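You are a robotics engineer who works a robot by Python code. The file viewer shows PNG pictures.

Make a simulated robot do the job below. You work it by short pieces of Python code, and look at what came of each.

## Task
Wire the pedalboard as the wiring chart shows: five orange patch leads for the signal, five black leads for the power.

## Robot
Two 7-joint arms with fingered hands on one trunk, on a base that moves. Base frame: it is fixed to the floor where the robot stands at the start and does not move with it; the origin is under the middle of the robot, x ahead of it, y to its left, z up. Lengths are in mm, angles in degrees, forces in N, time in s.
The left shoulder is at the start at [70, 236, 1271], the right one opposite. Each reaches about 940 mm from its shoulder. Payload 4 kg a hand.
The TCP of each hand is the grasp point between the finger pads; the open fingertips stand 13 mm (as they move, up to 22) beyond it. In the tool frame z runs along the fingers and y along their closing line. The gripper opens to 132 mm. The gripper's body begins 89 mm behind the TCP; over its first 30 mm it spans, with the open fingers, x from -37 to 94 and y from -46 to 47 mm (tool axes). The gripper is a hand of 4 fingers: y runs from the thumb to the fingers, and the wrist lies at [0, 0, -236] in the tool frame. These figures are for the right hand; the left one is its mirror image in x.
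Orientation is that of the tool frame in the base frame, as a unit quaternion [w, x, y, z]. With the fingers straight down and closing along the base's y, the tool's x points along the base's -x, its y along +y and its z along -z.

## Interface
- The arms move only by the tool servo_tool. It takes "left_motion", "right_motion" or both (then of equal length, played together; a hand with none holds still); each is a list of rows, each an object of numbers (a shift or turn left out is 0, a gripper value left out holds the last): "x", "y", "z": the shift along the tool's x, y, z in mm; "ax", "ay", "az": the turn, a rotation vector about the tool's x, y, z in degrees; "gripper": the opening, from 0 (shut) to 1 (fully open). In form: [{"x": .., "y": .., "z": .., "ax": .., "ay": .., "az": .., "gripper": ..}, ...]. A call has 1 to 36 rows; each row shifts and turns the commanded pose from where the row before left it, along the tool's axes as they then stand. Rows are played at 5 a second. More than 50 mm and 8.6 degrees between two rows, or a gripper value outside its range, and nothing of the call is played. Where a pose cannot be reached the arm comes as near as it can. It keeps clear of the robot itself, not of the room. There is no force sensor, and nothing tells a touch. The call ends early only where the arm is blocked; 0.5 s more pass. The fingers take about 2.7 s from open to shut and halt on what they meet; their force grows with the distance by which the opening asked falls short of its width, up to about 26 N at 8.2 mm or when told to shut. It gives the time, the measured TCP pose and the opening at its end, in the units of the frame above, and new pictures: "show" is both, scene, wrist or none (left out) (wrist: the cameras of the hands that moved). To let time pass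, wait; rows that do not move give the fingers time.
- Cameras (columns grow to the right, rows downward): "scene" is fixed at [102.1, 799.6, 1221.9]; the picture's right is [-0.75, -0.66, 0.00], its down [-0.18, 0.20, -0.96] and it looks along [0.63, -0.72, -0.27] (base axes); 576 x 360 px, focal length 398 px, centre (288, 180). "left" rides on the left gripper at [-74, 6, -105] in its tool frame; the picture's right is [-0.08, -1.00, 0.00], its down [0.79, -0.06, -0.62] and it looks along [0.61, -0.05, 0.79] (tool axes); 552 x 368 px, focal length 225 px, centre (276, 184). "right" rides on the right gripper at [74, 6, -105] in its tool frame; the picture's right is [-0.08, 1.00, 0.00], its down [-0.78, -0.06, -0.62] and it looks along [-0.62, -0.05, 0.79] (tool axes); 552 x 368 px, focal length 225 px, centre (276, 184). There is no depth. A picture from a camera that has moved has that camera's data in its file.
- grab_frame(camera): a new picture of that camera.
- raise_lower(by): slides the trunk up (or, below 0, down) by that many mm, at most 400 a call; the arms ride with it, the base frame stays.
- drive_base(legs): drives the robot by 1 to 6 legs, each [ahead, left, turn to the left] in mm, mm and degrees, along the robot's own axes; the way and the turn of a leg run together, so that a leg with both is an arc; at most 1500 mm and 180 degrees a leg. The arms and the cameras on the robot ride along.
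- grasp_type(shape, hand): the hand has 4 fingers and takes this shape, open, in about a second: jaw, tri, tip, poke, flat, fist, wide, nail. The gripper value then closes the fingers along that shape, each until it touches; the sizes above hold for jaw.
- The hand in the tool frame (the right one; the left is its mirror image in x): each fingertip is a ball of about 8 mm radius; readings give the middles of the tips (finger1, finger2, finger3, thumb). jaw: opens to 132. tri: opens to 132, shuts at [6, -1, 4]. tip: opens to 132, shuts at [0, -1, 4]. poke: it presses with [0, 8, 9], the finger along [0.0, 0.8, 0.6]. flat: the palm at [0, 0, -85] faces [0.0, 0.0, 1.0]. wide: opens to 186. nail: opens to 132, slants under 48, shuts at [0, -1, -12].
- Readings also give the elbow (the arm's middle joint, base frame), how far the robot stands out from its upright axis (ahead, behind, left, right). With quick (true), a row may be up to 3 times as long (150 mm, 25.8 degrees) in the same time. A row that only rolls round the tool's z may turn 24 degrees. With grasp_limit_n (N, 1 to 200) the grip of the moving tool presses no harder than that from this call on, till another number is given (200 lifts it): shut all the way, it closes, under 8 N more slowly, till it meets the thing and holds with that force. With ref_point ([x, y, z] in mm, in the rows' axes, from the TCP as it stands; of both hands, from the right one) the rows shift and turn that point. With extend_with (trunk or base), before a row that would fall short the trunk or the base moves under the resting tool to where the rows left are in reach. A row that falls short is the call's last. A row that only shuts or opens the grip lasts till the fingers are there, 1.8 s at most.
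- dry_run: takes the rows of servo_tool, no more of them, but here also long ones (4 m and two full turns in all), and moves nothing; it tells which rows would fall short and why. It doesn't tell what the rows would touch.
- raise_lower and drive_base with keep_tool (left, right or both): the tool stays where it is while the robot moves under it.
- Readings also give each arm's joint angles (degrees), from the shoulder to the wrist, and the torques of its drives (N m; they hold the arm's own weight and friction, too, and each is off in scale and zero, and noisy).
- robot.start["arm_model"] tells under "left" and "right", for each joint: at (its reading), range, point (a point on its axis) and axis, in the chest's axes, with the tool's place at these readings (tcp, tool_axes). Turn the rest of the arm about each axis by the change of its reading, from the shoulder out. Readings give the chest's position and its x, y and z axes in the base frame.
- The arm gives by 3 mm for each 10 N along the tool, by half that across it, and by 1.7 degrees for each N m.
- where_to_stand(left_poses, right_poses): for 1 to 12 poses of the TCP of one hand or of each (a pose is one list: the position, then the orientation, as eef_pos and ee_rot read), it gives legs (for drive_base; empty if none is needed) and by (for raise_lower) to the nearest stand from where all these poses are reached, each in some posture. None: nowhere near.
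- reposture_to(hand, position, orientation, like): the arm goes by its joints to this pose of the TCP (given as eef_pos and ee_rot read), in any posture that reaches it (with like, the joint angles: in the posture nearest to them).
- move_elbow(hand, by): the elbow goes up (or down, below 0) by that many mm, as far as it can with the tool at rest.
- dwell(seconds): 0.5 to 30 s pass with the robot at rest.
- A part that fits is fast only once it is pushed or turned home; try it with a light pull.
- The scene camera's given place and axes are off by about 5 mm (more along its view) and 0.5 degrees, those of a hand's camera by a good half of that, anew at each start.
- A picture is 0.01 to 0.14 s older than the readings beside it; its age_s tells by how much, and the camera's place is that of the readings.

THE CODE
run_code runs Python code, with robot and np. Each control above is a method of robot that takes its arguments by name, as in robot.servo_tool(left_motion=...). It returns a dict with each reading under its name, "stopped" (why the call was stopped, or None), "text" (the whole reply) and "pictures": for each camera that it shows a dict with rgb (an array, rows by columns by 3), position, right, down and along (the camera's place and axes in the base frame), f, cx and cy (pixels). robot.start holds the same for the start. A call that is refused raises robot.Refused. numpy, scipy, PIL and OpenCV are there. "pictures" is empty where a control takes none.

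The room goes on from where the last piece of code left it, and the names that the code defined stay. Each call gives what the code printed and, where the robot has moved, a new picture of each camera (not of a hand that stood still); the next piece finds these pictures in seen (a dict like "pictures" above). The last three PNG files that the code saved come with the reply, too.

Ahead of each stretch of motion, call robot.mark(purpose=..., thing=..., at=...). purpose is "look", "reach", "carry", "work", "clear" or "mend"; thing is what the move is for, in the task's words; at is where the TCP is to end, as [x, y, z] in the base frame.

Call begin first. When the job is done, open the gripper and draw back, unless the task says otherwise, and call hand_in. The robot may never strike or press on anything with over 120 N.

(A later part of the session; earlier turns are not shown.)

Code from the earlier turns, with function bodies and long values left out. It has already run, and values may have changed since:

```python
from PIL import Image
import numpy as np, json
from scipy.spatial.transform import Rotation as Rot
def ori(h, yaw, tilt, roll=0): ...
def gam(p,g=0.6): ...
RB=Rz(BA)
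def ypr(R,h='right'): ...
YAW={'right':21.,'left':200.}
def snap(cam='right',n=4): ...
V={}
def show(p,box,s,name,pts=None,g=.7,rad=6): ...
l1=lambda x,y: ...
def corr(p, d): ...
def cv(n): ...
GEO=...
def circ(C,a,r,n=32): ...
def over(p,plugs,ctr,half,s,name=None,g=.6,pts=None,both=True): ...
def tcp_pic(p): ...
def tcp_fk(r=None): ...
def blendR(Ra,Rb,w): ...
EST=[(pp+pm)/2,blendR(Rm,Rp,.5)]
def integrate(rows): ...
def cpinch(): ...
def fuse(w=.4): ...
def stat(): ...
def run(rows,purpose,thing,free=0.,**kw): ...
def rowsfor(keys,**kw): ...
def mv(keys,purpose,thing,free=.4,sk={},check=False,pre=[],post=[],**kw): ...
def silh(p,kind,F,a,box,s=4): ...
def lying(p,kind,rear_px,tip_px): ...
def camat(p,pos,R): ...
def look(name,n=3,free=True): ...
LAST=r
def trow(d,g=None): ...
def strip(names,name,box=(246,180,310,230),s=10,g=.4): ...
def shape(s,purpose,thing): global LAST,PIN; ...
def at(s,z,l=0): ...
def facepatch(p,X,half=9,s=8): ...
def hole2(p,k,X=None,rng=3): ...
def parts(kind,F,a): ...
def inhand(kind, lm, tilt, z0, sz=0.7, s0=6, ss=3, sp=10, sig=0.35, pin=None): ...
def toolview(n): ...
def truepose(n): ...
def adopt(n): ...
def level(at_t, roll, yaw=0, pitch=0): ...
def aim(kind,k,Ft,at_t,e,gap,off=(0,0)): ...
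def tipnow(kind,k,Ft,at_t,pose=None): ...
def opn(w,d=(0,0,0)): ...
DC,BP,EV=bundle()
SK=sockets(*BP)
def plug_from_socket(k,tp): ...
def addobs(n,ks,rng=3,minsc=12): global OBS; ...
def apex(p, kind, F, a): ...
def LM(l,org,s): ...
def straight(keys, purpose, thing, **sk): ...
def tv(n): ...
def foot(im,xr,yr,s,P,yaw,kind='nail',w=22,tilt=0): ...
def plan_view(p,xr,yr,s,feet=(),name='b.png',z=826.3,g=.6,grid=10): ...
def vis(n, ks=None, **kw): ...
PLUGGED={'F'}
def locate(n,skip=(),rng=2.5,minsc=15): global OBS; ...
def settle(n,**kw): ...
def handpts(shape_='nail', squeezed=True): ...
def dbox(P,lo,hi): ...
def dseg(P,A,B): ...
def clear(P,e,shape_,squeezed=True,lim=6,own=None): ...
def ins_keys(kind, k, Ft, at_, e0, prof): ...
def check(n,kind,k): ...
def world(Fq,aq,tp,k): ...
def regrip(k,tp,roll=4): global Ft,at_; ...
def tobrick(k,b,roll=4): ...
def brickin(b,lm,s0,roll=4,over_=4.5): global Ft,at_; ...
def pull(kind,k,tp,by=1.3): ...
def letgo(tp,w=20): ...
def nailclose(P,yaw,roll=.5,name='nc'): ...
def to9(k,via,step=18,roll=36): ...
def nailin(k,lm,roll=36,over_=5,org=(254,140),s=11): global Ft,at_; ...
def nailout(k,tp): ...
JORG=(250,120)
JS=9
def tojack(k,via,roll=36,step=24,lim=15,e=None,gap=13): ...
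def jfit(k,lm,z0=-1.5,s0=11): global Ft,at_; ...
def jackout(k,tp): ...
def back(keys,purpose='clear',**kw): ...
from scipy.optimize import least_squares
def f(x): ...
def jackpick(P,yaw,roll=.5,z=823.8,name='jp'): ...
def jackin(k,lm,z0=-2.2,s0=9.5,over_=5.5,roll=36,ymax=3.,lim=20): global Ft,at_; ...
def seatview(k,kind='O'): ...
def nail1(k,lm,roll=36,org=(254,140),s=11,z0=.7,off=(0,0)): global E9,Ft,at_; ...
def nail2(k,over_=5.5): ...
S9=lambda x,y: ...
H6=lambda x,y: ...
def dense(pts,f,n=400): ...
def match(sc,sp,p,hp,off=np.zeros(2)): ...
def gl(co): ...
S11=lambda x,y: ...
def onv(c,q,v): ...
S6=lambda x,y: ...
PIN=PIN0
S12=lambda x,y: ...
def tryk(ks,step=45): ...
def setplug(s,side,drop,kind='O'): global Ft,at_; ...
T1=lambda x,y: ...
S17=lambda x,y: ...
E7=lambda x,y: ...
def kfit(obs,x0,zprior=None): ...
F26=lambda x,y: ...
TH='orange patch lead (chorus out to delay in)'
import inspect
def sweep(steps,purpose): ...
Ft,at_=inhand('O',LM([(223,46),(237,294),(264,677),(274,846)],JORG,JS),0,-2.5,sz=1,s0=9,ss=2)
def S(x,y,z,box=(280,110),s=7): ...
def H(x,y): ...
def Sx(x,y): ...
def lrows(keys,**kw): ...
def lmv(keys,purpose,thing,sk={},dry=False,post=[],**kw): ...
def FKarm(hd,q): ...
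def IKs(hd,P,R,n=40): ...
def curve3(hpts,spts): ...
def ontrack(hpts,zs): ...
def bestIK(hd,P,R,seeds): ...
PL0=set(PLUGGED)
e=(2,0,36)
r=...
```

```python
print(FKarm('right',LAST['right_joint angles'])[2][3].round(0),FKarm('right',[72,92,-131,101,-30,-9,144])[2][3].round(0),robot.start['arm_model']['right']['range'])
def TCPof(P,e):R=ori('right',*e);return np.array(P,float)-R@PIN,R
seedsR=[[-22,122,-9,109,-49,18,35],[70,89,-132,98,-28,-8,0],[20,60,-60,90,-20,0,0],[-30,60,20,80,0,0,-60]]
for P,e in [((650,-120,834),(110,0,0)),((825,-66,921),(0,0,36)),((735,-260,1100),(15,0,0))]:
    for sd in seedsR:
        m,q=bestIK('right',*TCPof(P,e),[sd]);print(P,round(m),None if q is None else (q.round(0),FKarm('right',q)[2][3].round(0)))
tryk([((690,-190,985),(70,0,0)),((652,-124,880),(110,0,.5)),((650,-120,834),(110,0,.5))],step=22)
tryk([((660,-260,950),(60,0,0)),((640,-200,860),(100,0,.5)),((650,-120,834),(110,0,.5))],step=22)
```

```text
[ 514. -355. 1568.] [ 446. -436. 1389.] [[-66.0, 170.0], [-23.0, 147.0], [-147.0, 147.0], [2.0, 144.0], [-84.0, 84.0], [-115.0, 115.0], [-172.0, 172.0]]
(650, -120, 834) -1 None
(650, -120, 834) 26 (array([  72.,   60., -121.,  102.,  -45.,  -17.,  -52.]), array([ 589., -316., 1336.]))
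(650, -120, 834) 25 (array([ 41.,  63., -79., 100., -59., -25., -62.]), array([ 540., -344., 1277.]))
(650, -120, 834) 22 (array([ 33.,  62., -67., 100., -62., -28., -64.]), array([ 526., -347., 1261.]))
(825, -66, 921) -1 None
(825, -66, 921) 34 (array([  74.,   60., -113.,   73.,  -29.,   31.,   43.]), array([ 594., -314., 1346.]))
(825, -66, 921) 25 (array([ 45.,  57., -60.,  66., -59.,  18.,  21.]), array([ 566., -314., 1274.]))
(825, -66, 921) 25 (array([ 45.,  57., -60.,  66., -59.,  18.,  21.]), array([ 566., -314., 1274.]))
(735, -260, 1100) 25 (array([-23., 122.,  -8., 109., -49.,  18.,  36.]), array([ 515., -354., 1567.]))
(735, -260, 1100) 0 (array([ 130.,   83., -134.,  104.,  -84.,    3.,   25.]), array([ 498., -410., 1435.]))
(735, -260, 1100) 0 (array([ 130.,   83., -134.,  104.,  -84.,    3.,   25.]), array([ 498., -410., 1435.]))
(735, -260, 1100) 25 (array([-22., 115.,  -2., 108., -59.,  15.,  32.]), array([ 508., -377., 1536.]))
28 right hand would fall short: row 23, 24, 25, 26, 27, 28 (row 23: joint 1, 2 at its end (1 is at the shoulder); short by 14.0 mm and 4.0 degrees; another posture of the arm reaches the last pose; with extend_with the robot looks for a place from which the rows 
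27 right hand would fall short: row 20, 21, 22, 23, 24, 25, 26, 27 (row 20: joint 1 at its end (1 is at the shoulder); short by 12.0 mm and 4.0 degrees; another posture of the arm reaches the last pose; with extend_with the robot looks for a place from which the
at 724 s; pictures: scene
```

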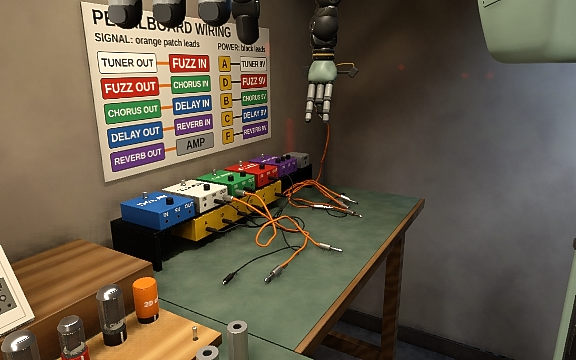

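```python
rgR=np.array(robot.start['arm_model']['right']['range'])
def ikn(q0,P,R):
    def f(q):
        p_,R_,_=FKarm('right',q);return np.r_[p_-P,300*Rot.from_matrix(R_.T@R).as_rotvec(),.01*(q-q0)]
    return least_squares(f,q0).x
def selfm(q,n=14,sg=1,stp=14):
    q=np.array(q,float);P,R,_=FKarm('right',q);prev=None
    for i in range(n):
        J=np.array([np.r_[(FKarm('right',q+np.eye(7)[j]*.1)[0]-P),300*Rot.from_matrix(R.T@FKarm('right',q+np.eye(7)[j]*.1)[1]).as_rotvec()] for j in range(7)]).T
        v=np.linalg.svd(J)[2][-1]
        if prev is None:v=v*np.sign(FKarm('right',q+v)[2][3][2]-FKarm('right',q)[2][3][2])*-sg
        elif v@prev<0:v=-v
        prev=v;q=ikn(q+stp*v,P,R);print(q.round(0),FKarm('right',q)[2][3].round(0),'LIM' if ((q<rgR[:,0])|(q>rgR[:,1])).any() else '')
q0=np.array(LAST['right_joint angles']);selfm(q0,12)
print();q1=q0
for t in np.linspace(0,1,8)[1:]:q1=ikn(q1,*TCPof(np.array([735,-260,1100])*(1-t)+t*np.array([680,-200,960]),(15+55*t,0,0)))
print(q1.round(0),FKarm('right',q1)[2][3].round(0));selfm(q1,14)
```

```text
[-21. 115.  -3. 108. -58.  15.  32.] [ 507. -377. 1537.] 
[-22. 109.   4. 107. -67.  11.  29.] [ 502. -393. 1505.] 
[-26. 103.  13. 106. -74.   8.  27.] [ 499. -403. 1477.] 
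[-32. 100.  23. 105. -79.   6.  26.] [ 497. -408. 1457.] 
[-40.  98.  33. 104. -82.   4.  25.] [ 496. -410. 1443.] 
[-49.  96.  44. 104. -84.   3.  24.] [ 496. -411. 1434.] 
[-58.  95.  54. 104. -85.   2.  24.] [ 496. -411. 1427.] LIM
[-67.  95.  65. 104. -86.   1.  24.] [ 496. -412. 1422.] LIM
[-77.  95.  75. 103. -87.   1.  24.] [ 496. -412. 1417.] LIM
[-86.  95.  85. 103. -88.  -0.  23.] [ 495. -412. 1413.] LIM
[-96.  95.  95. 103. -89.  -1.  23.] [ 495. -412. 1409.] LIM
[-105.   95.  105.  103.  -90.   -1.   23.] [ 496. -412. 1404.] LIM

[-53. 127.   0. 114. -29.   0.  -6.] [ 589. -307. 1512.]
[-54. 119.   7. 113. -38.  -1. -10.] [ 573. -336. 1490.] 
[-57. 113.  15. 113. -45.  -3. -13.] [ 558. -358. 1466.] 
[-62. 108.  25. 112. -51.  -5. -16.] [ 546. -373. 1444.] 
[-69. 105.  35. 112. -56.  -7. -17.] [ 537. -383. 1426.] LIM
[-77. 103.  45. 111. -59.  -8. -19.] [ 530. -389. 1413.] LIM
[-85. 101.  56. 111. -62.  -9. -20.] [ 525. -392. 1402.] LIM
[-94. 100.  66. 111. -64. -10. -20.] [ 520. -395. 1393.] LIM
[-103.  100.   77.  111.  -66.  -11.  -21.] [ 517. -397. 1384.] LIM
[-113.   99.   87.  110.  -67.  -12.  -22.] [ 513. -399. 1377.] LIM
[-122.   99.   98.  110.  -69.  -13.  -22.] [ 510. -400. 1369.] LIM
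[-131.  100.  108.  110.  -71.  -14.  -23.] [ 506. -401. 1361.] LIM
[-140.  101.  119.  110.  -73.  -14.  -23.] [ 503. -401. 1352.] LIM
[-149.  102.  129.  109.  -75.  -16.  -24.] [ 499. -402. 1342.] LIM
[-157.  103.  140.  109.  -78.  -17.  -25.] [ 493. -401. 1329.] LIM
at 724 s; pictures: none, as the robot has not moved
```

```python
def jpath(qa,qb,n=9):
    for t in np.linspace(0,1,n):
        p_,R_,_=FKarm('right',qa*(1-t)+qb*t);P=p_+R_@PIN;print('  ',P.round(0),ypr(R_).round(0),'dJ',np.linalg.norm(P-[765,-305,860]).round(0))
for Pg,eg in [((665,-150,930),(95,0,0)),((690,-190,985),(70,0,0))]:
  for sd in ([41,63,-79,100,-59,-25,-62],[10,75,-35,105,-70,-25,-60],[72,60,-121,102,-45,-17,-52]):
    qb=ikn(np.array(sd,float),*TCPof(Pg,eg));print(qb.round(0));jpath(q0,qb,7)
```

```text
[ 47.  73. -73. 111. -71. -19. -42.]
   [ 734. -261. 1099.] [15.  0.  0.] dJ 245.0
   [ 714. -303. 1076.] [20.  2. -1.] dJ 222.0
   [ 690. -313. 1039.] [28.  2.  0.] dJ 194.0
   [ 671. -295.  998.] [40.  1.  1.] dJ 168.0
   [ 659. -254.  963.] [55.  1.  2.] dJ 156.0
   [ 657. -203.  939.] [74.  2.  2.] dJ 168.0
   [ 665. -150.  930.] [95.  0. -0.] dJ 197.0
[ 19.  66. -36. 109. -83. -26. -45.]
   [ 734. -261. 1099.] [15.  0.  0.] dJ 245.0
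   [ 720. -289. 1073.] [22.  1. -1.] dJ 218.0
   [ 702. -297. 1039.] [32.  1. -1.] dJ 190.0
   [ 684. -285. 1003.] [43.  0. -1.] dJ 165.0
   [ 671. -253.  970.] [58. -0.  0.] dJ 153.0
   [ 665. -207.  944.] [75. -0.  1.] dJ 164.0
   [ 665. -150.  930.] [95.  0. -0.] dJ 197.0
[  82.   72. -116.  112.  -59.  -14.  -37.]
   [ 734. -261. 1099.] [15.  0.  0.] dJ 245.0
   [ 705. -315. 1074.] [17.  2.  1.] dJ 222.0
   [ 672. -317. 1026.] [24.  3.  4.] dJ 190.0
   [ 650. -279.  976.] [36.  4.  7.] dJ 166.0
   [ 640. -222.  941.] [53.  5.  7.] dJ 171.0
   [ 644. -172.  926.] [73.  5.  5.] dJ 191.0
   [ 665. -150.  930.] [95.  0. -0.] dJ 197.0
[ 51.  79. -69. 110. -76. -12. -20.]
   [ 734. -261. 1099.] [15.  0.  0.] dJ 245.0
   [ 718. -302. 1088.] [17.  2. -1.] dJ 233.0
   [ 699. -316. 1064.] [21.  2. -0.] dJ 214.0
   [ 683. -305. 1033.] [29.  1.  1.] dJ 192.0
   [ 676. -274. 1007.] [40.  1.  2.] dJ 174.0
   [ 678. -233.  989.] [54.  1.  2.] dJ 171.0
   [ 690. -190.  985.] [70.  0.  0.] dJ 186.0
[ 21.  73. -31. 109. -87. -18. -23.]
   [ 734. -261. 1099.] [15.  0.  0.] dJ 245.0
   [ 724. -286. 1084.] [19.  1. -1.] dJ 228.0
   [ 710. -296. 1062.] [25.  1. -1.] dJ 209.0
   [ 698. -288. 1037.] [33.  1. -1.] dJ 190.0
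   [ 689. -267. 1014.] [43.  0.  0.] dJ 175.0
   [ 687. -233.  995.] [55. -0.  0.] dJ 172.0
   [ 690. -190.  985.] [70.  0. -0.] dJ 186.0
[  87.   79. -110.  111.  -69.   -9.  -18.]
   [ 734. -261. 1099.] [15.  0.  0.] dJ 245.0
   [ 710. -318. 1089.] [14.  2.  0.] dJ 236.0
   [ 682. -329. 1055.] [17.  3.  2.] dJ 213.0
   [ 664. -302. 1015.] [25.  3.  5.] dJ 186.0
   [ 659. -256.  987.] [37.  3.  7.] dJ 172.0
   [ 668. -213.  976.] [53.  3.  5.] dJ 177.0
   [ 690. -190.  985.] [70.  0.  0.] dJ 186.0
at 724 s; pictures: none, as the robot has not moved
```

```python
def repost(P,e,like,purpose):
    p_,R_=TCPof(P,e);q=Rot.from_matrix(RB@R_).as_quat()
    robot.mark(purpose=purpose,thing=TH,at=[round(float(x),1) for x in RB@p_])
    r=robot.reposture_to(hand='right',position=[float(x) for x in RB@p_],orientation=[float(q[3]),float(q[0]),float(q[1]),float(q[2])],like=[float(x) for x in like])
    globals()['LAST']=r;EST[0],EST[1]=p_,R_;YAW['right']=e[0];stat();print(r['stopped']);return r
like=ikn(np.array([65,72,-95,112,-65,-16,-40.]),*TCPof((665,-150,930),(95,0,0)));print(like)
r=repost((665,-150,930),(95,0,0),like,'mend')
fuse(.5)
r=mv([((652,-124,875),(110,0,.5)),((650,-120,834),(110,0,.5))],'mend',TH,check=True,step=20,sk=dict(grasp_limit_n=10))
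sp=snap('scene',3);show(sp,(260,130,400,270),7,'a.png',g=.7)
p=look('o5x',2);Image.fromarray(gam(p,.7)['rgb']).resize((1104,736),Image.LANCZOS).save('b.png')
```

```text
[ 65.19  73.6  -94.95 111.28 -65.1  -16.54 -39.67]
t 727.3 | pinch [ 664.62 -149.87  929.89] meas-cmd [-0.43  0.12 -0.1 ] ypr [94.85 -0.12  0.34] d [-0.15 -0.12  0.34] w 5.4 | q [62, 74, -92, 112, -66, -17, -40] tq [11.55, 6.86, 7.65, 1.9, -0.16, 0.19, 0.03]
None
t 729.3 | pinch [ 651.58 -120.08  835.59] meas-cmd [ 1.57 -0.08  1.59] ypr [109.82  -0.03   0.51] d [-0.18 -0.03  0.01] w 5.4 | q [54, 64, -96, 101, -55, -22, -57] tq [9.84, 7.43, 5.09, 2.03, -0.14, 0.17, -0.04]
at 729 s; pictures: scene, right, a.png, b.png
```

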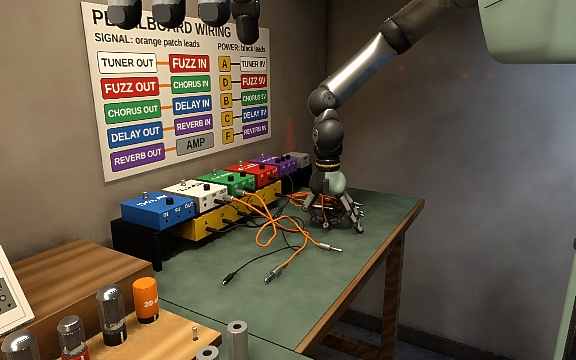

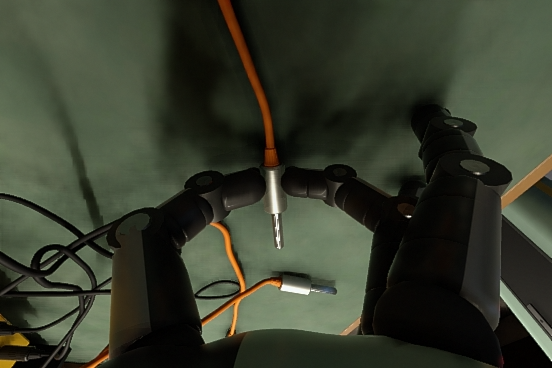

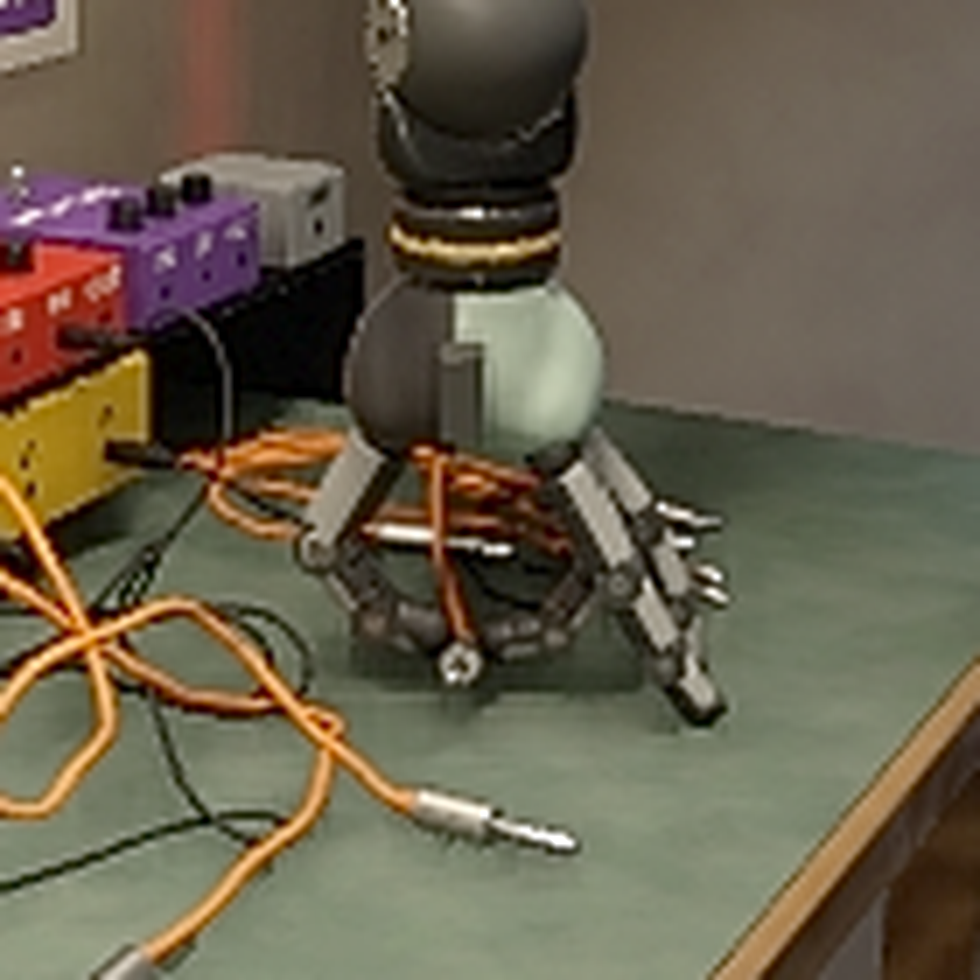

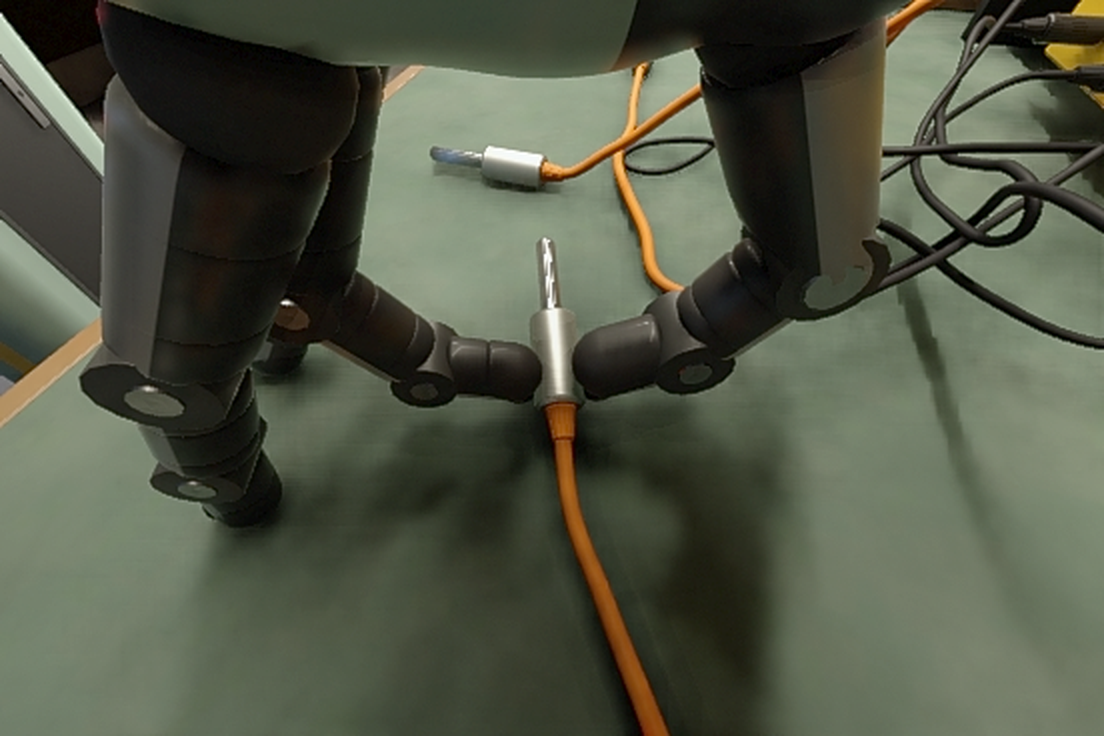

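```python
r=run([trow([0,0,0],16),trow([0,0,0],25),dict(x=0.),dict(x=0.)],'mend',TH,grasp_limit_n=5,free=.3)
p=look('o5k',4)
plan_view(tv('o5k'),(580,720),(-200,-50),6.5,[(cpinch(),110,'nail',25)],name='b.png',z=828,grid=10)
```

```text
t 731.5 | pinch [ 649.98 -120.9   834.79] meas-cmd [-0.82 -1.3  -0.35] ypr [109.92   0.03   0.41] d [-0.    0.09 -0.13] w 24.1 | q [54, 64, -96, 101, -54, -22, -58] tq [12.09, 8.65, 6.63, 2.5, -0.08, 0.07, 0.04]
at 732 s; pictures: scene, right, b.png
```

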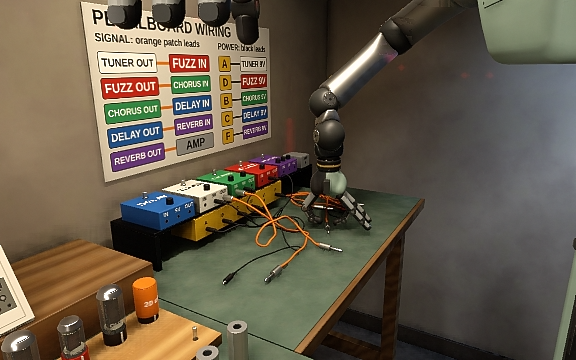

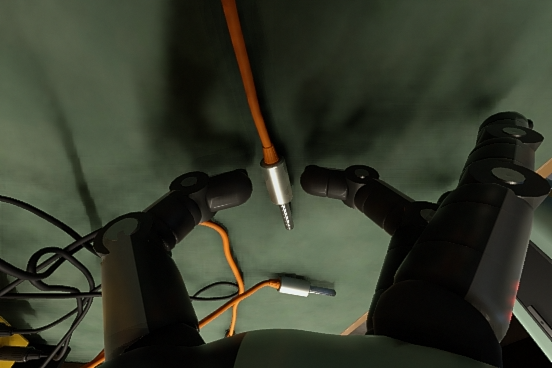

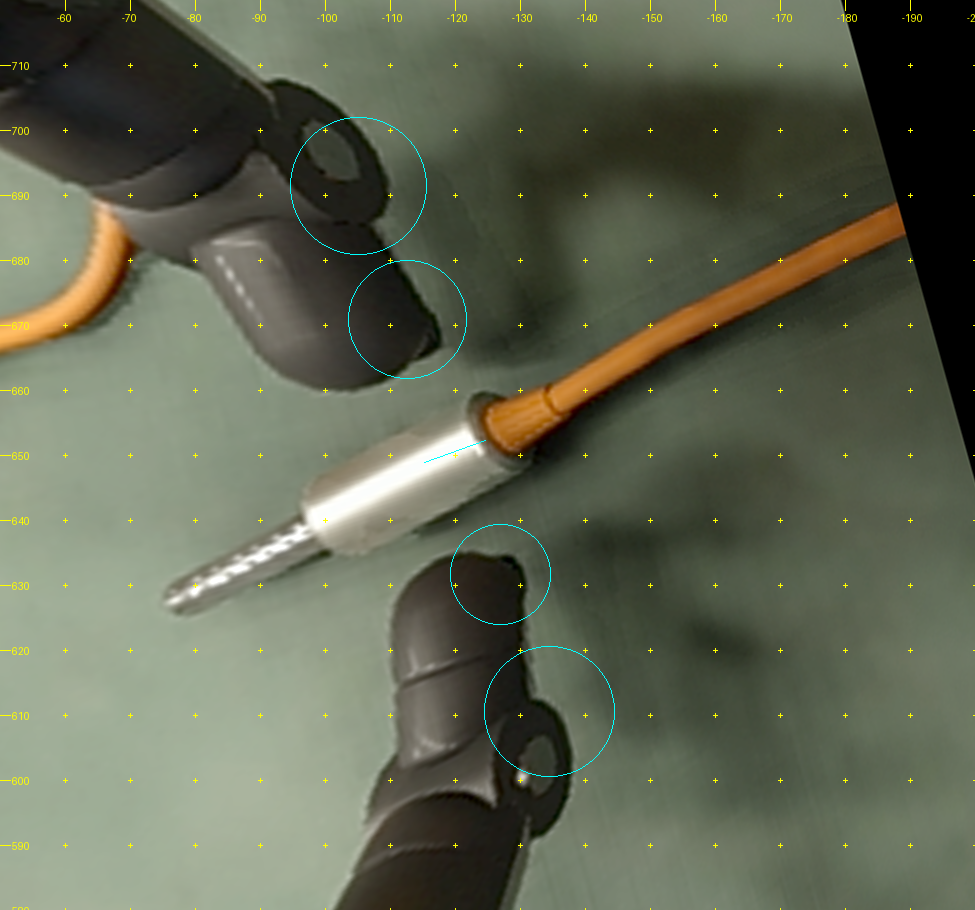

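```python
def jackpick(P,yaw,roll=.5,z=823.8,name='jp',zs=(836,828)):
    e=(yaw,0,roll)
    r=straight([((P[0],P[1],zz),e) for zz in tuple(zs)+(z,)],'reach',TH,grasp_limit_n=5)
    r=run([dict(gripper=0.),dict(x=0.)],'reach',TH,grasp_limit_n=5)
    look(name+'0',3,free=False)
    r=run([trow([0,0,6]),trow([0,0,8]),trow([0,0,8]),trow([0,0,8])],'carry',TH,free=.4)
    look(name+'1',3);strip([name+'0',name+'1'],'a.png',box=(250,120,310,232),s=JS,g=.6)
    print(r['right_fingertips']);return r['right_gripper_width']>7
ok=jackpick((649.6,-119.3),116,.5,name='o5p',zs=(833,828));print(ok)
```

```text
t 732.4 | pinch [ 650.54 -120.42  824.79] meas-cmd [ 0.93 -1.1   0.99] ypr [115.87   0.15   0.46] d [-0.13  0.15 -0.04] w 24.4 | q [55, 63, -98, 100, -52, -21, -64] tq [12.38, 8.43, 6.2, 2.55, -0.05, 0.03, 0.02]
t 733.3 | pinch [ 650.57 -120.2   825.19] meas-cmd [ 0.97 -0.9   1.39] ypr [115.87  -0.     0.51] d [-0.13 -0.    0.01] w 10.1 | q [55, 63, -98, 100, -52, -21, -64] tq [12.1, 8.33, 6.38, 2.42, -0.13, 0.01, 0.06]
t 734.6 | pinch [ 649.02 -121.96  853.89] meas-cmd [-0.59 -2.63  0.09] ypr [115.87   0.15   0.46] d [-0.13  0.15 -0.04] w 8.9 | q [57, 65, -97, 104, -56, -21, -62] tq [12.21, 7.66, 6.99, 2.23, -0.16, 0.12, -0.03]
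[[23.5, 87.1, -1.7], [0.2, 11.4, -10.7], [-23.3, 86.0, 0.3], [-0.2, -16.3, -13.1]]
True
at 735 s; pictures: scene, right, a.png
```

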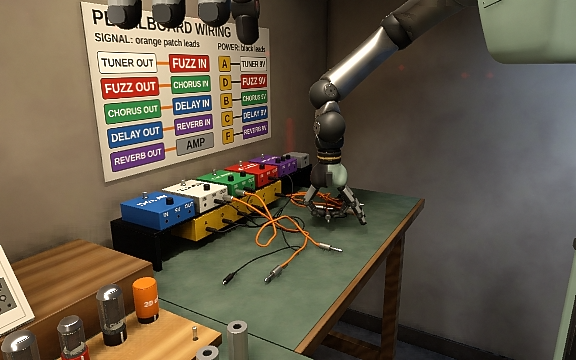

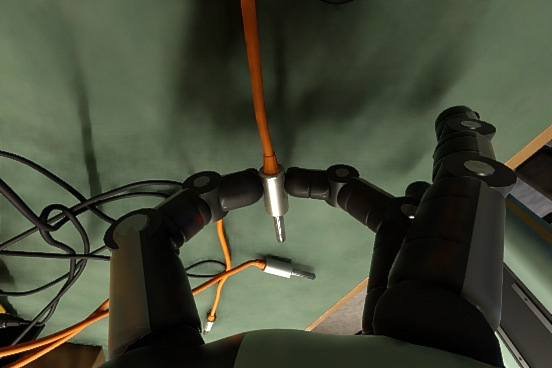

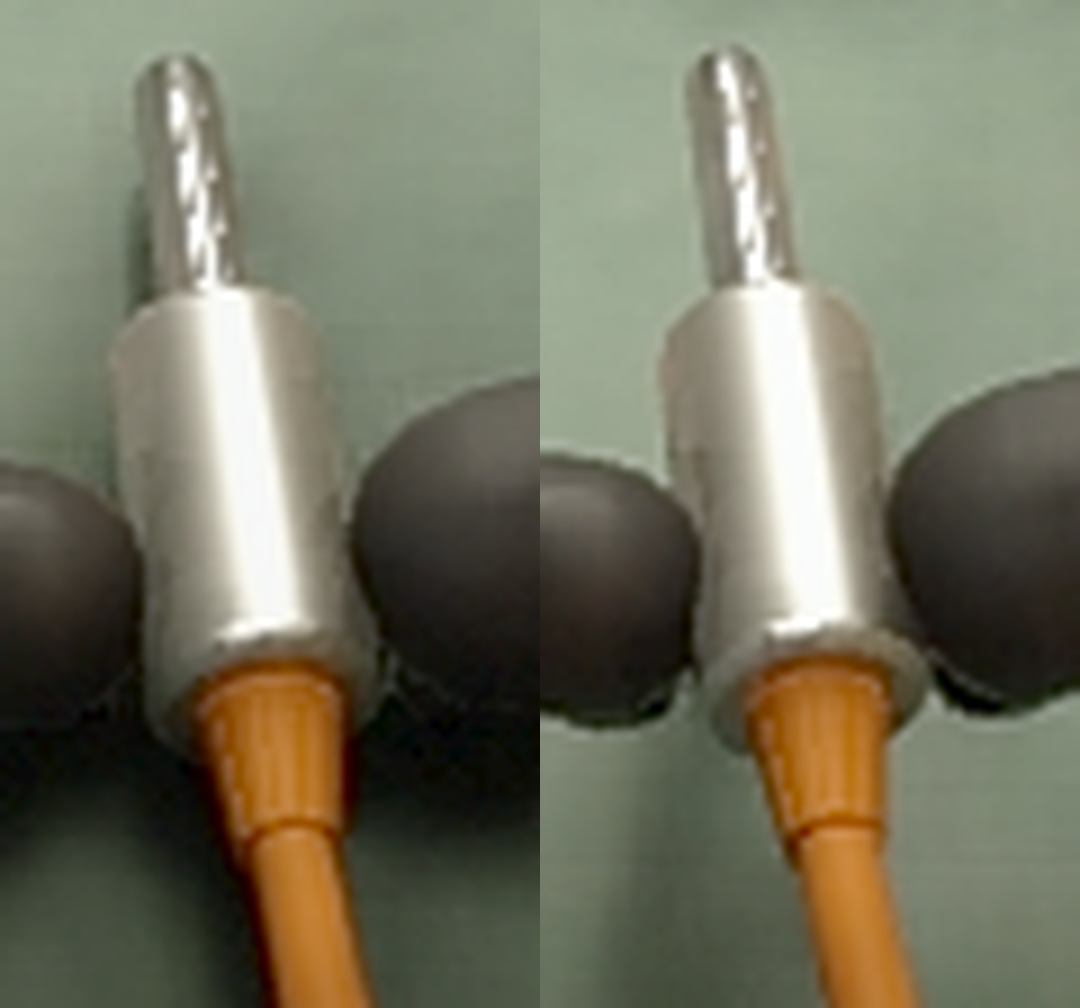

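```python
Ft,at_=inhand('O',LM([(186,44),(222,280),(280,655),(302,820)],JORG,JS),0,-2.5,sz=1,s0=9,ss=2)
tojack('choO',[((665,-115,930),(85,0,5)),((715,-75,950),(15,-2,30)),((755,-58,930),(-3,-2,35))],lim=10,e=(-3,-2,35))
```

```text
s,side,drop,pitch,yaw [ 8.33 -0.61 -2.66  0.88  2.21] sd [0.66 0.13 0.82 0.56 0.24] res [-0.2  0.1  0.3 -0.3 -0.1  0.5 -0.  -0.3]
t 741.6 | pinch [785.53 -63.07 920.29] meas-cmd [-1.39  0.4   1.07] ypr [-2.58 -1.9  35.28] d [0.42 0.1  0.28] w 7.2 | q [47, 65, -73, 80, -47, 18, 33] tq [13.65, 11.29, 8.76, 1.84, 0.76, 0.58, 0.11]
[[23.1, 78.0, 4.2], [-0.1, 10.2, -10.2], [-23.0, 77.6, 4.0], [-0.4, -15.2, -12.5]]
sockets ['choO', 'fuzI'] worst px 0.06 | true-cmd [-1.    0.88 -0.42]
at 742 s; pictures: scene, right, a.png
```

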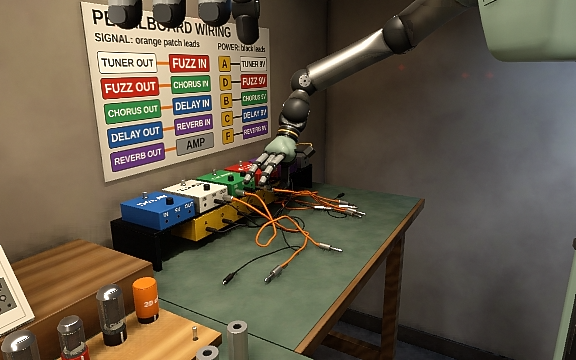

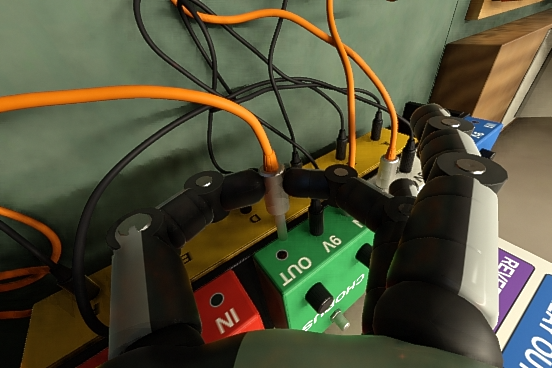

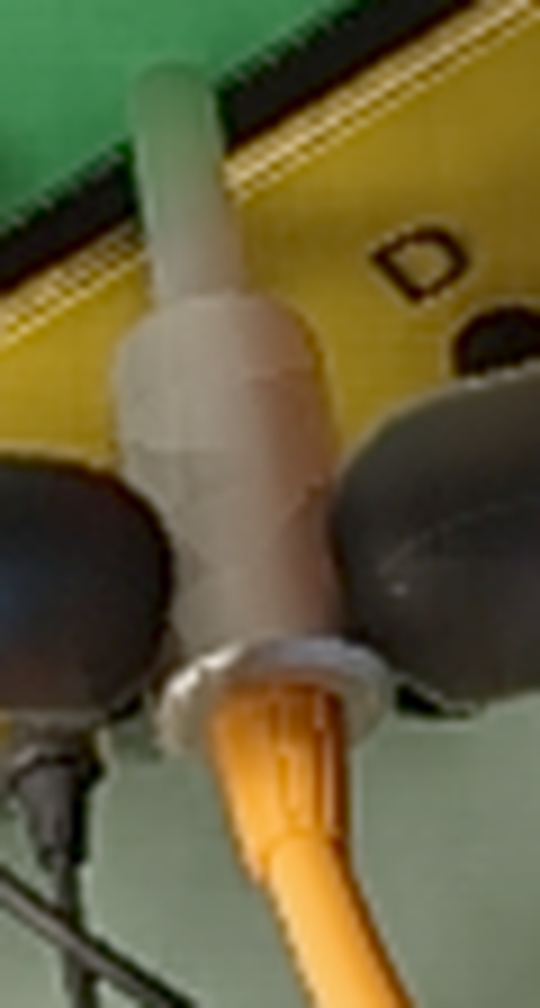

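```python
lm=[(173,62),(215,293),(280,683),(305,835)]
F_,a__=inhand('O',LM(lm,JORG,JS),0,-2.2,sz=.8,s0=8.3,ss=3)
for roll in (33,35,37):
    e=level(a__,roll);print(np.round(e,1),end=' ');clear(aim('O','choO',F_,a__,e,-29.8),e,'nail',own='choO',lim=5)
Image.fromarray(gam(cv('choO_s'),.6)['rgb']).resize((1104,736),Image.LANCZOS).save('b.png')
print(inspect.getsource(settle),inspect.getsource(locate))
```

```text
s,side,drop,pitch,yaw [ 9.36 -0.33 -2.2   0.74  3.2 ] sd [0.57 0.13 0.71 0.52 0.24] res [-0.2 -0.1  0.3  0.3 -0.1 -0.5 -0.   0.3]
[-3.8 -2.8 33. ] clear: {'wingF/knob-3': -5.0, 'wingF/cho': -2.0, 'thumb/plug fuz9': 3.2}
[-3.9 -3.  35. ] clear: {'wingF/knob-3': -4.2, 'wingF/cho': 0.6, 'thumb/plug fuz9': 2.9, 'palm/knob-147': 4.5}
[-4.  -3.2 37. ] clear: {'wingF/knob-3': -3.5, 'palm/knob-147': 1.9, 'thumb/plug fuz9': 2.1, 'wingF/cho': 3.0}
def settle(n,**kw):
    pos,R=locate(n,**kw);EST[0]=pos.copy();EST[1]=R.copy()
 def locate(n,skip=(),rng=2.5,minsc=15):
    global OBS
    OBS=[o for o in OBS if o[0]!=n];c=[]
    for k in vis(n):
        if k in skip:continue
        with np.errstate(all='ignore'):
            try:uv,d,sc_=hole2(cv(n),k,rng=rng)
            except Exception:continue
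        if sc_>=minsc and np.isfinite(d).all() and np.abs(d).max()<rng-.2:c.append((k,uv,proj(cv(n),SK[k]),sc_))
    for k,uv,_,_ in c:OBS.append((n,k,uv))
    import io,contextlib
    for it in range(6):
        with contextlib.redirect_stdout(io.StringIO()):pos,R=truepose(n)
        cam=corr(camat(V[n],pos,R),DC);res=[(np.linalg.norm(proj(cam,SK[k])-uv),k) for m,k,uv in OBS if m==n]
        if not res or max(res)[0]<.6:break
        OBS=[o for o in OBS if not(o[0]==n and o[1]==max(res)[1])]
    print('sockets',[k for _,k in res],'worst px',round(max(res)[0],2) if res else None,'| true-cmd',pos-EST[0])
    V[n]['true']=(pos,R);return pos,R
at 742 s; pictures: b.png
```

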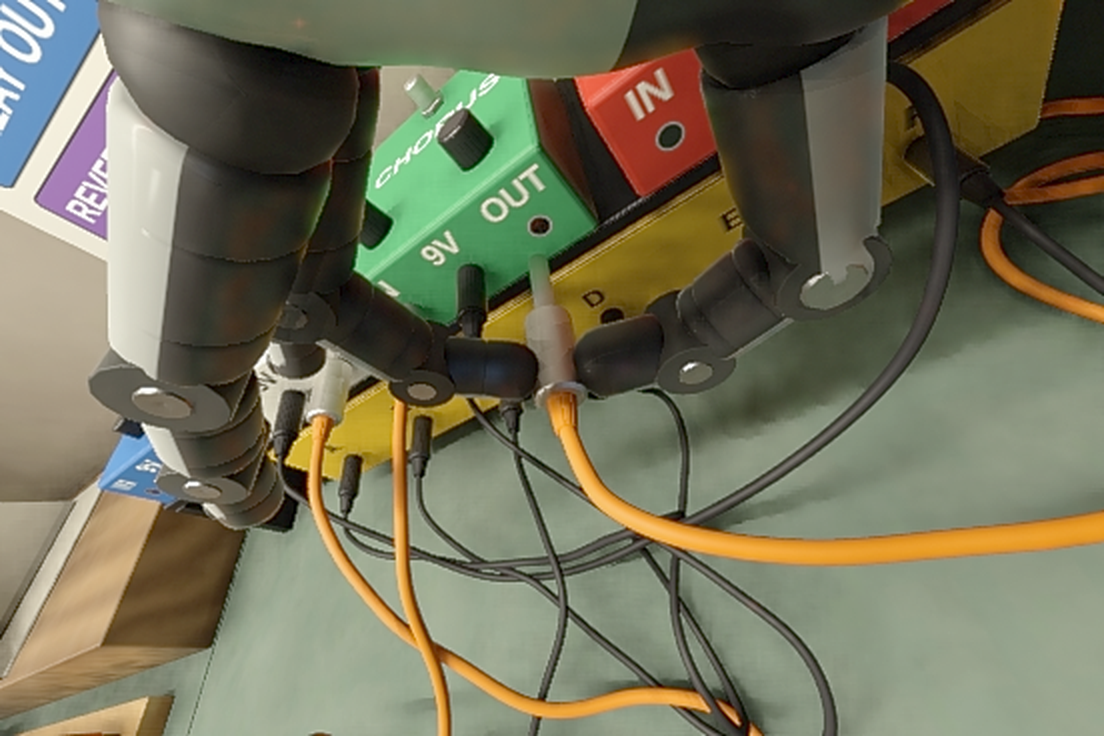

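```python
def jackin(k,lm,z0=-2.2,s0=9.5,over_=5.5,roll=36,ymax=3.,ymin=1.5,lim=20):
    global Ft,at_
    Ft,at_=inhand('O',LM(lm,JORG,JS),0,z0,sz=.8,s0=s0,ss=3)
    e=level(at_,roll);print(e);dy=float(np.clip(e[0],ymin,ymax)-e[0]);dt=dy*.36;L=GEO['O']['Lt']
    prof=[(9,dy*.2,0,1),(4.5,dy*.2,0,1),(1.5,dy*.2,0,1),(-1,dy*.2,0,1),(-3.5,dy*.2,0,1),(-7,dy*.2,0,0),(-11.5,dy*.2,0,0),(-16,dy*.3,dt*.2,0),(-20,dy*.6,dt*.6,0),(-24,dy*.9,dt*.9,0),(-27.5,dy,dt,0),(-L-2,dy,dt,0),(-L-over_,dy,dt,0),(-L-over_,dy,dt,0)]
    keys=ins_keys('O',k,Ft,at_,e,prof)
    clear(keys[-1][0]-[over_,0,0],keys[-1][1],'nail',own=k,lim=4)
    r=straight(keys[:8],'work',TH)
    look(k+'_mid',2,free=False);tp=locate(k+'_mid',skip=(k,));d=tipnow('O',k,Ft,at_,tp);print('mid',d)
    if r['right_gripper_width']<5 or d[0]<12:
        strip([k+'_s',k+'_mid'],'a.png',box=(250,120,310,232),s=7,g=.55);return None
    r=straight(keys[8:],'work',TH,grasp_limit_n=lim)
    tp=check(k+'_in','O',k)
    strip([k+'_s',k+'_in'],'a.png',box=(250,120,310,232),s=7,g=.55)
    return tp
tp=jackin('choO',lm,z0=-2.2,s0=8.8,roll=36)
```

```text
s,side,drop,pitch,yaw [ 9.38 -0.32 -2.22  0.73  3.2 ] sd [0.57 0.13 0.71 0.52 0.24] res [-0.2 -0.1  0.3  0.3 -0.1 -0.5 -0.   0.3]
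(np.float64(-3.9503552398148285), np.float64(-3.051312502745596), 36)
clear: {'wingF/knob-3': 1.8, 'thumb/fuz': 2.3, 'wingF/cho': 2.4, 'thumb/plug fuz9': 2.5, 'palm/knob-147': 2.9}
t 743.9 | pinch [815.46 -65.98 918.22] meas-cmd [-1.44 -1.65 -1.54] ypr [-2.63 -2.84 35.95] d [-0.32 -0.18 -0.05] w 7.2 | q [53, 60, -77, 70, -50, 23, 30] tq [16.67, 10.1, 10.13, -0.41, 2.47, -0.5, 0.06]
sockets ['fuzI'] worst px 0.05 | true-cmd [-2.62  0.28 -1.94]
mid [13.4   1.22 -1.84]
t 745.3 | pinch [831.03 -64.17 920.03] meas-cmd [-5.17  0.16  0.26] ypr [ 0.96 -1.44 35.86] d [-0.54 -0.35 -0.14] w 6.4 | q [57, 57, -80, 63, -53, 26, 24] tq [20.76, 8.11, 11.58, -1.6, 4.72, -1.17, 0.01]
sockets ['E', 'dlyO', 'fuzI'] worst px 0.06 | true-cmd [-5.49 -0.25 -0.31]
tip-socket [29.77  2.91  0.72]
at 745 s; pictures: scene, right, a.png
```

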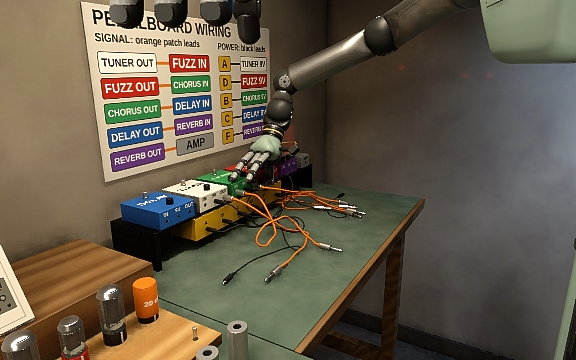

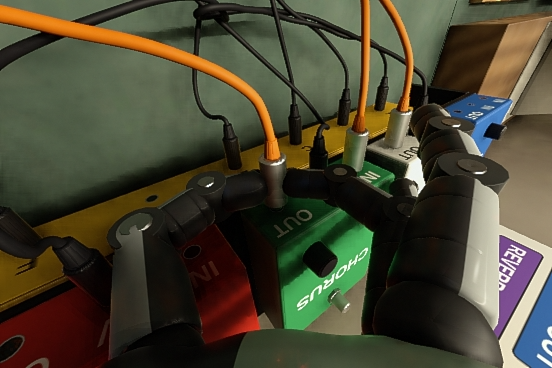

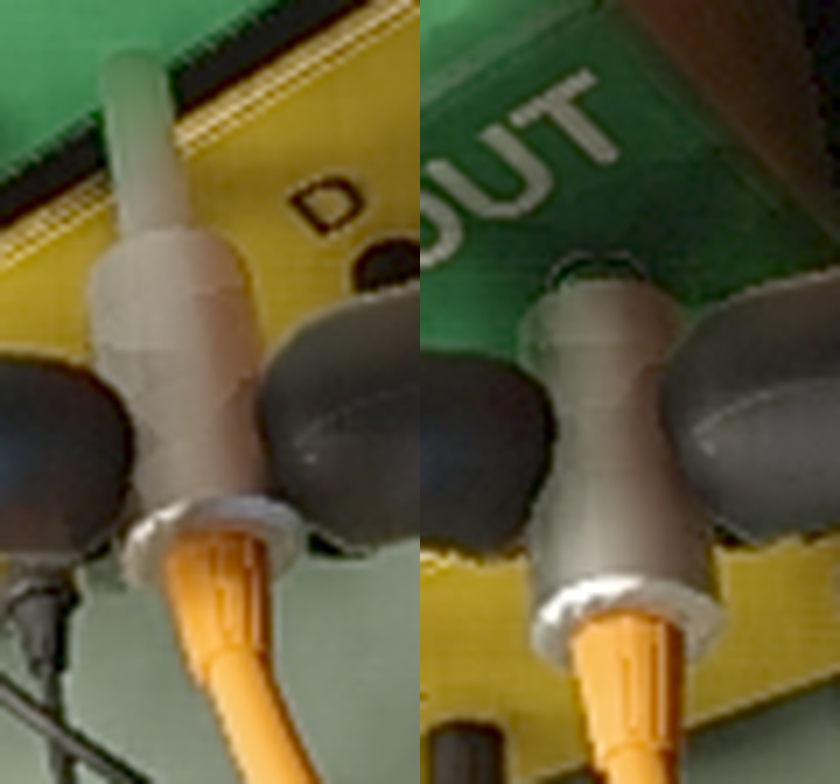

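```python
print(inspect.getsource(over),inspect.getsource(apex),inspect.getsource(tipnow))
def depth(name,k,lm,kind='O',org=JORG,s=JS):
    cam=corr(camat(V[name],*V[name]['true']),DC);L=np.array(LM(lm,org,s),object);use=[i for i,q in enumerate(lm) if q is not None]
    f=lambda x:(apex(cam,kind,SK[k]+[-x[0],0,0],np.array([1.,0,0]))[use]-np.array([L[i] for i in use],float)).ravel()
    s_=least_squares(f,[2.]);print('gap',s_.x.round(1),'res',s_.fun.round(1));return s_.x[0]
gap=depth('choO_in','choO',[None,(603-420,280),(627-420,610),(636-420,748)],s=7)
```

```text
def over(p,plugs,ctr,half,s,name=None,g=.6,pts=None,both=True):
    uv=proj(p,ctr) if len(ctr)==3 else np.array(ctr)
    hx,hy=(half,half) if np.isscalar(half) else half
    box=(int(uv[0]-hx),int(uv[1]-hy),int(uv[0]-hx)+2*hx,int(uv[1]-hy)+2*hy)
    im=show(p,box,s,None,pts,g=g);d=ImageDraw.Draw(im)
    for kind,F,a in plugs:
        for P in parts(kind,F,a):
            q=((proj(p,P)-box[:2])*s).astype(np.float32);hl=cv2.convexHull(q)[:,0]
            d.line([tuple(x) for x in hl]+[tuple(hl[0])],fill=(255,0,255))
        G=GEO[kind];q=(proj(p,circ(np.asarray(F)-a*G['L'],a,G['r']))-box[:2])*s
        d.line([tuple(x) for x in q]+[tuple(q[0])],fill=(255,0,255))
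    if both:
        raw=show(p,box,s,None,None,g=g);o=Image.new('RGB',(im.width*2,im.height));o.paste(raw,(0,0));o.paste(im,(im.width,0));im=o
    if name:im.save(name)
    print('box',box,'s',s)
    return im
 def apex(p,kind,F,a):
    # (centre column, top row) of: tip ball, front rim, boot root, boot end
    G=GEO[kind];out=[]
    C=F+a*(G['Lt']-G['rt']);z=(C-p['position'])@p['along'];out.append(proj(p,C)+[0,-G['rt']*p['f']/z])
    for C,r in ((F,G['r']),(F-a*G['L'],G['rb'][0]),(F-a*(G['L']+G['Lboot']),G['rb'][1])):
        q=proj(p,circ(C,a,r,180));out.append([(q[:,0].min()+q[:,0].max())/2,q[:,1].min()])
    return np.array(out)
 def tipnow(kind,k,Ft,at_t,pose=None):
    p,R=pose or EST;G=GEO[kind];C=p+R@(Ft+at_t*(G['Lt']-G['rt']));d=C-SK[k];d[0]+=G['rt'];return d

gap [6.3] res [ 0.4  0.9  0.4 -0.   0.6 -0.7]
at 745 s; pictures: none, as the robot has not moved
```

```python
k='choO';dep=29.8-gap
d=tp[0]-EST[0]
r=run([trow(d*.9,22),dict(x=0.),dict(x=0.)],'work',TH,grasp_limit_n=12)
setplug(-8.5,-.8,-2.8);eb=(1,0,36);Pb=aim('O',k,Ft,at_,eb,-dep);P0=cpinch()
r=straight([((P0+Pb)/2,eb),(Pb,eb)],'work',TH)
p=look(k+'_b',3);settle(k+'_b',skip=(k,));print(cpinch()-Pb,r['right_fingertips'])
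Image.fromarray(gam(cv(k+'_b'),.6)['rgb']).resize((1104,736),Image.LANCZOS).save('b.png')
show(p,(250,120,310,232),JS,'a.png',g=.6)
```

```text
t 746.9 | pinch [831.17 -64.   918.02] meas-cmd [-0.1   0.56 -1.45] ypr [ 1.29 -1.21 35.99] d [-0.21 -0.12 -0.01] w 24.2 | q [56, 57, -79, 64, -52, 26, 25] tq [15.91, 10.55, 7.05, 0.44, -0.04, 0.32, 0.08]
t 748.5 | pinch [807.25 -65.38 918.75] meas-cmd [ 0.8  -0.71 -0.84] ypr [ 0.84  0.08 35.7 ] d [-0.16  0.08 -0.3 ] w 23.6 | q [52, 62, -76, 74, -48, 21, 29] tq [14.95, 9.71, 8.18, 1.38, 0.53, 0.67, 0.04]
sockets ['tunI', 'fuzI'] worst px 0.08 | true-cmd [ 1.21  0.39 -0.51]
[ 1.35  0.41 -0.81] [[23.0, 100.5, -10.6], [0.0, 18.7, -10.3], [-23.5, 100.2, -7.9], [0.3, -21.5, -11.8]]
at 749 s; pictures: scene, right, b.png, a.png
```

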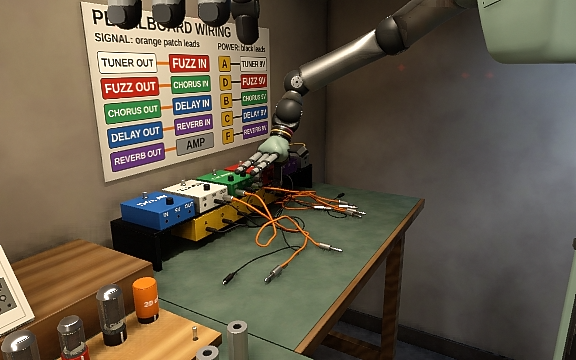

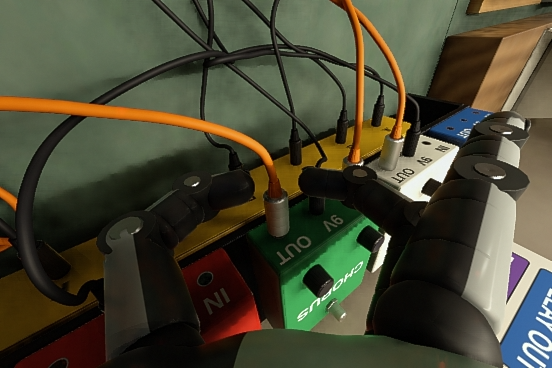

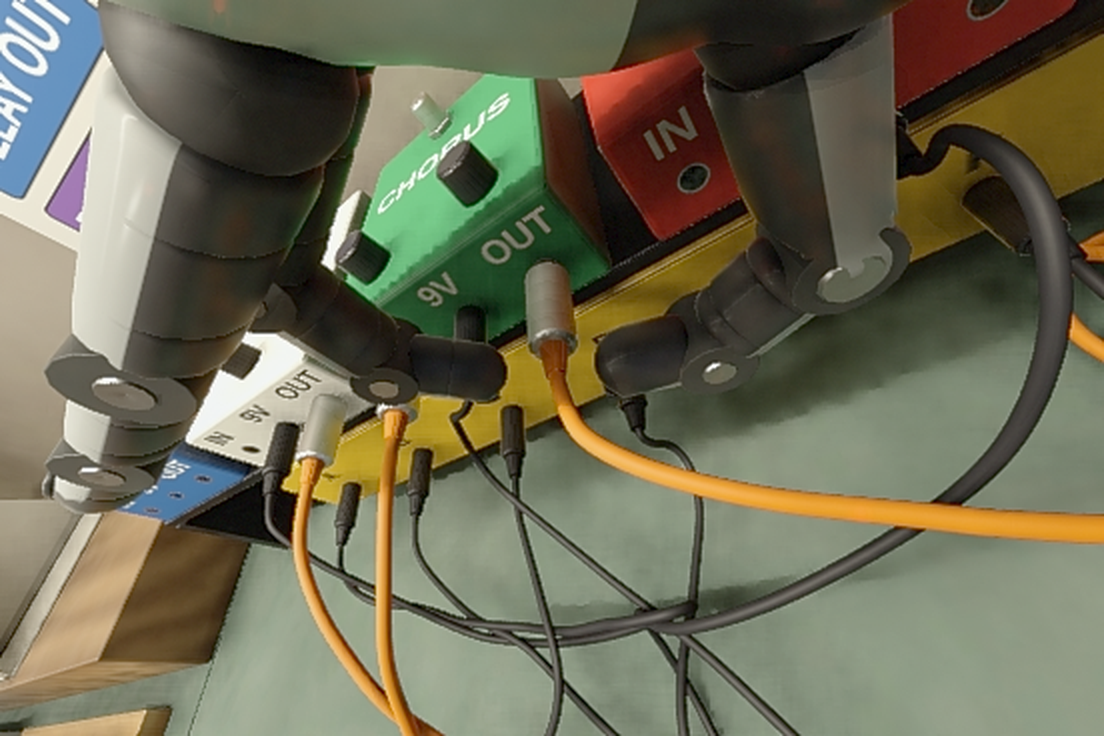

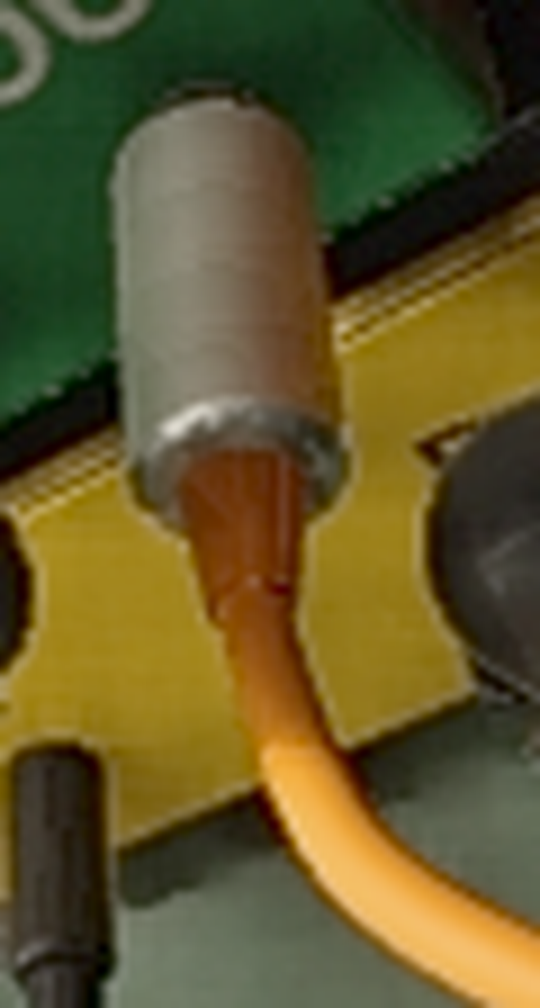

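```python
def bootpush(k,dep,eb,end=-36.,lim=16):
    Pb=aim('O',k,Ft,at_,eb,-dep)
    straight([(Pb,eb)],'work',TH)
    r=run([dict(gripper=0.),dict(x=0.)],'work',TH,grasp_limit_n=12)
    n=max(2,int(np.ceil((-end-dep)/3.6)));gs=list(np.linspace(-dep,end,n+1)[1:])+[end]
    r=straight([(aim('O',k,Ft,at_,eb,g),eb) for g in gs],'work',TH,grasp_limit_n=lim)
    tp=check(k+'_in','O',k);print(r['right_fingertips'])
    strip([k+'_b',k+'_in'],'a.png',box=(250,120,310,232),s=7,g=.55);return tp
tp=bootpush(k,dep,eb,end=-37)
```

```text
t 749.1 | pinch [805.85 -64.7  920.35] meas-cmd [-0.6  -0.03  0.76] ypr [ 0.84  0.08 35.7 ] d [-0.16  0.08 -0.3 ] w 23.6 | q [51, 63, -76, 75, -48, 21, 29] tq [14.02, 10.59, 8.27, 1.89, 0.51, 0.57, 0.12]
t 751.2 | pinch [805.61 -64.35 920.35] meas-cmd [-0.84  0.32  0.76] ypr [ 0.84  0.08 35.7 ] d [-0.16  0.08 -0.3 ] w 0.0 | q [51, 63, -76, 75, -48, 21, 29] tq [14.73, 11.12, 8.27, 1.3, 0.62, 0.55, 0.07]
t 752.5 | pinch [812.21 -65.33 919.43] meas-cmd [-7.8  -0.65 -0.14] ypr [ 0.69 -0.44 35.89] d [-0.31 -0.44 -0.11] w 0.0 | q [53, 61, -76, 71, -50, 23, 28] tq [20.67, 11.1, 12.36, -1.81, 4.12, -0.93, 0.0]
sockets ['dlyO', 'fuzI'] worst px 0.15 | true-cmd [-8.54  0.3   1.11]
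tip-socket [28.51  0.3   0.74]
[[23.7, 78.1, 4.5], [0.8, 5.8, -11.1], [-23.1, 80.2, 2.8], [0.4, -12.6, -12.3]]
at 753 s; pictures: scene, right, a.png
```

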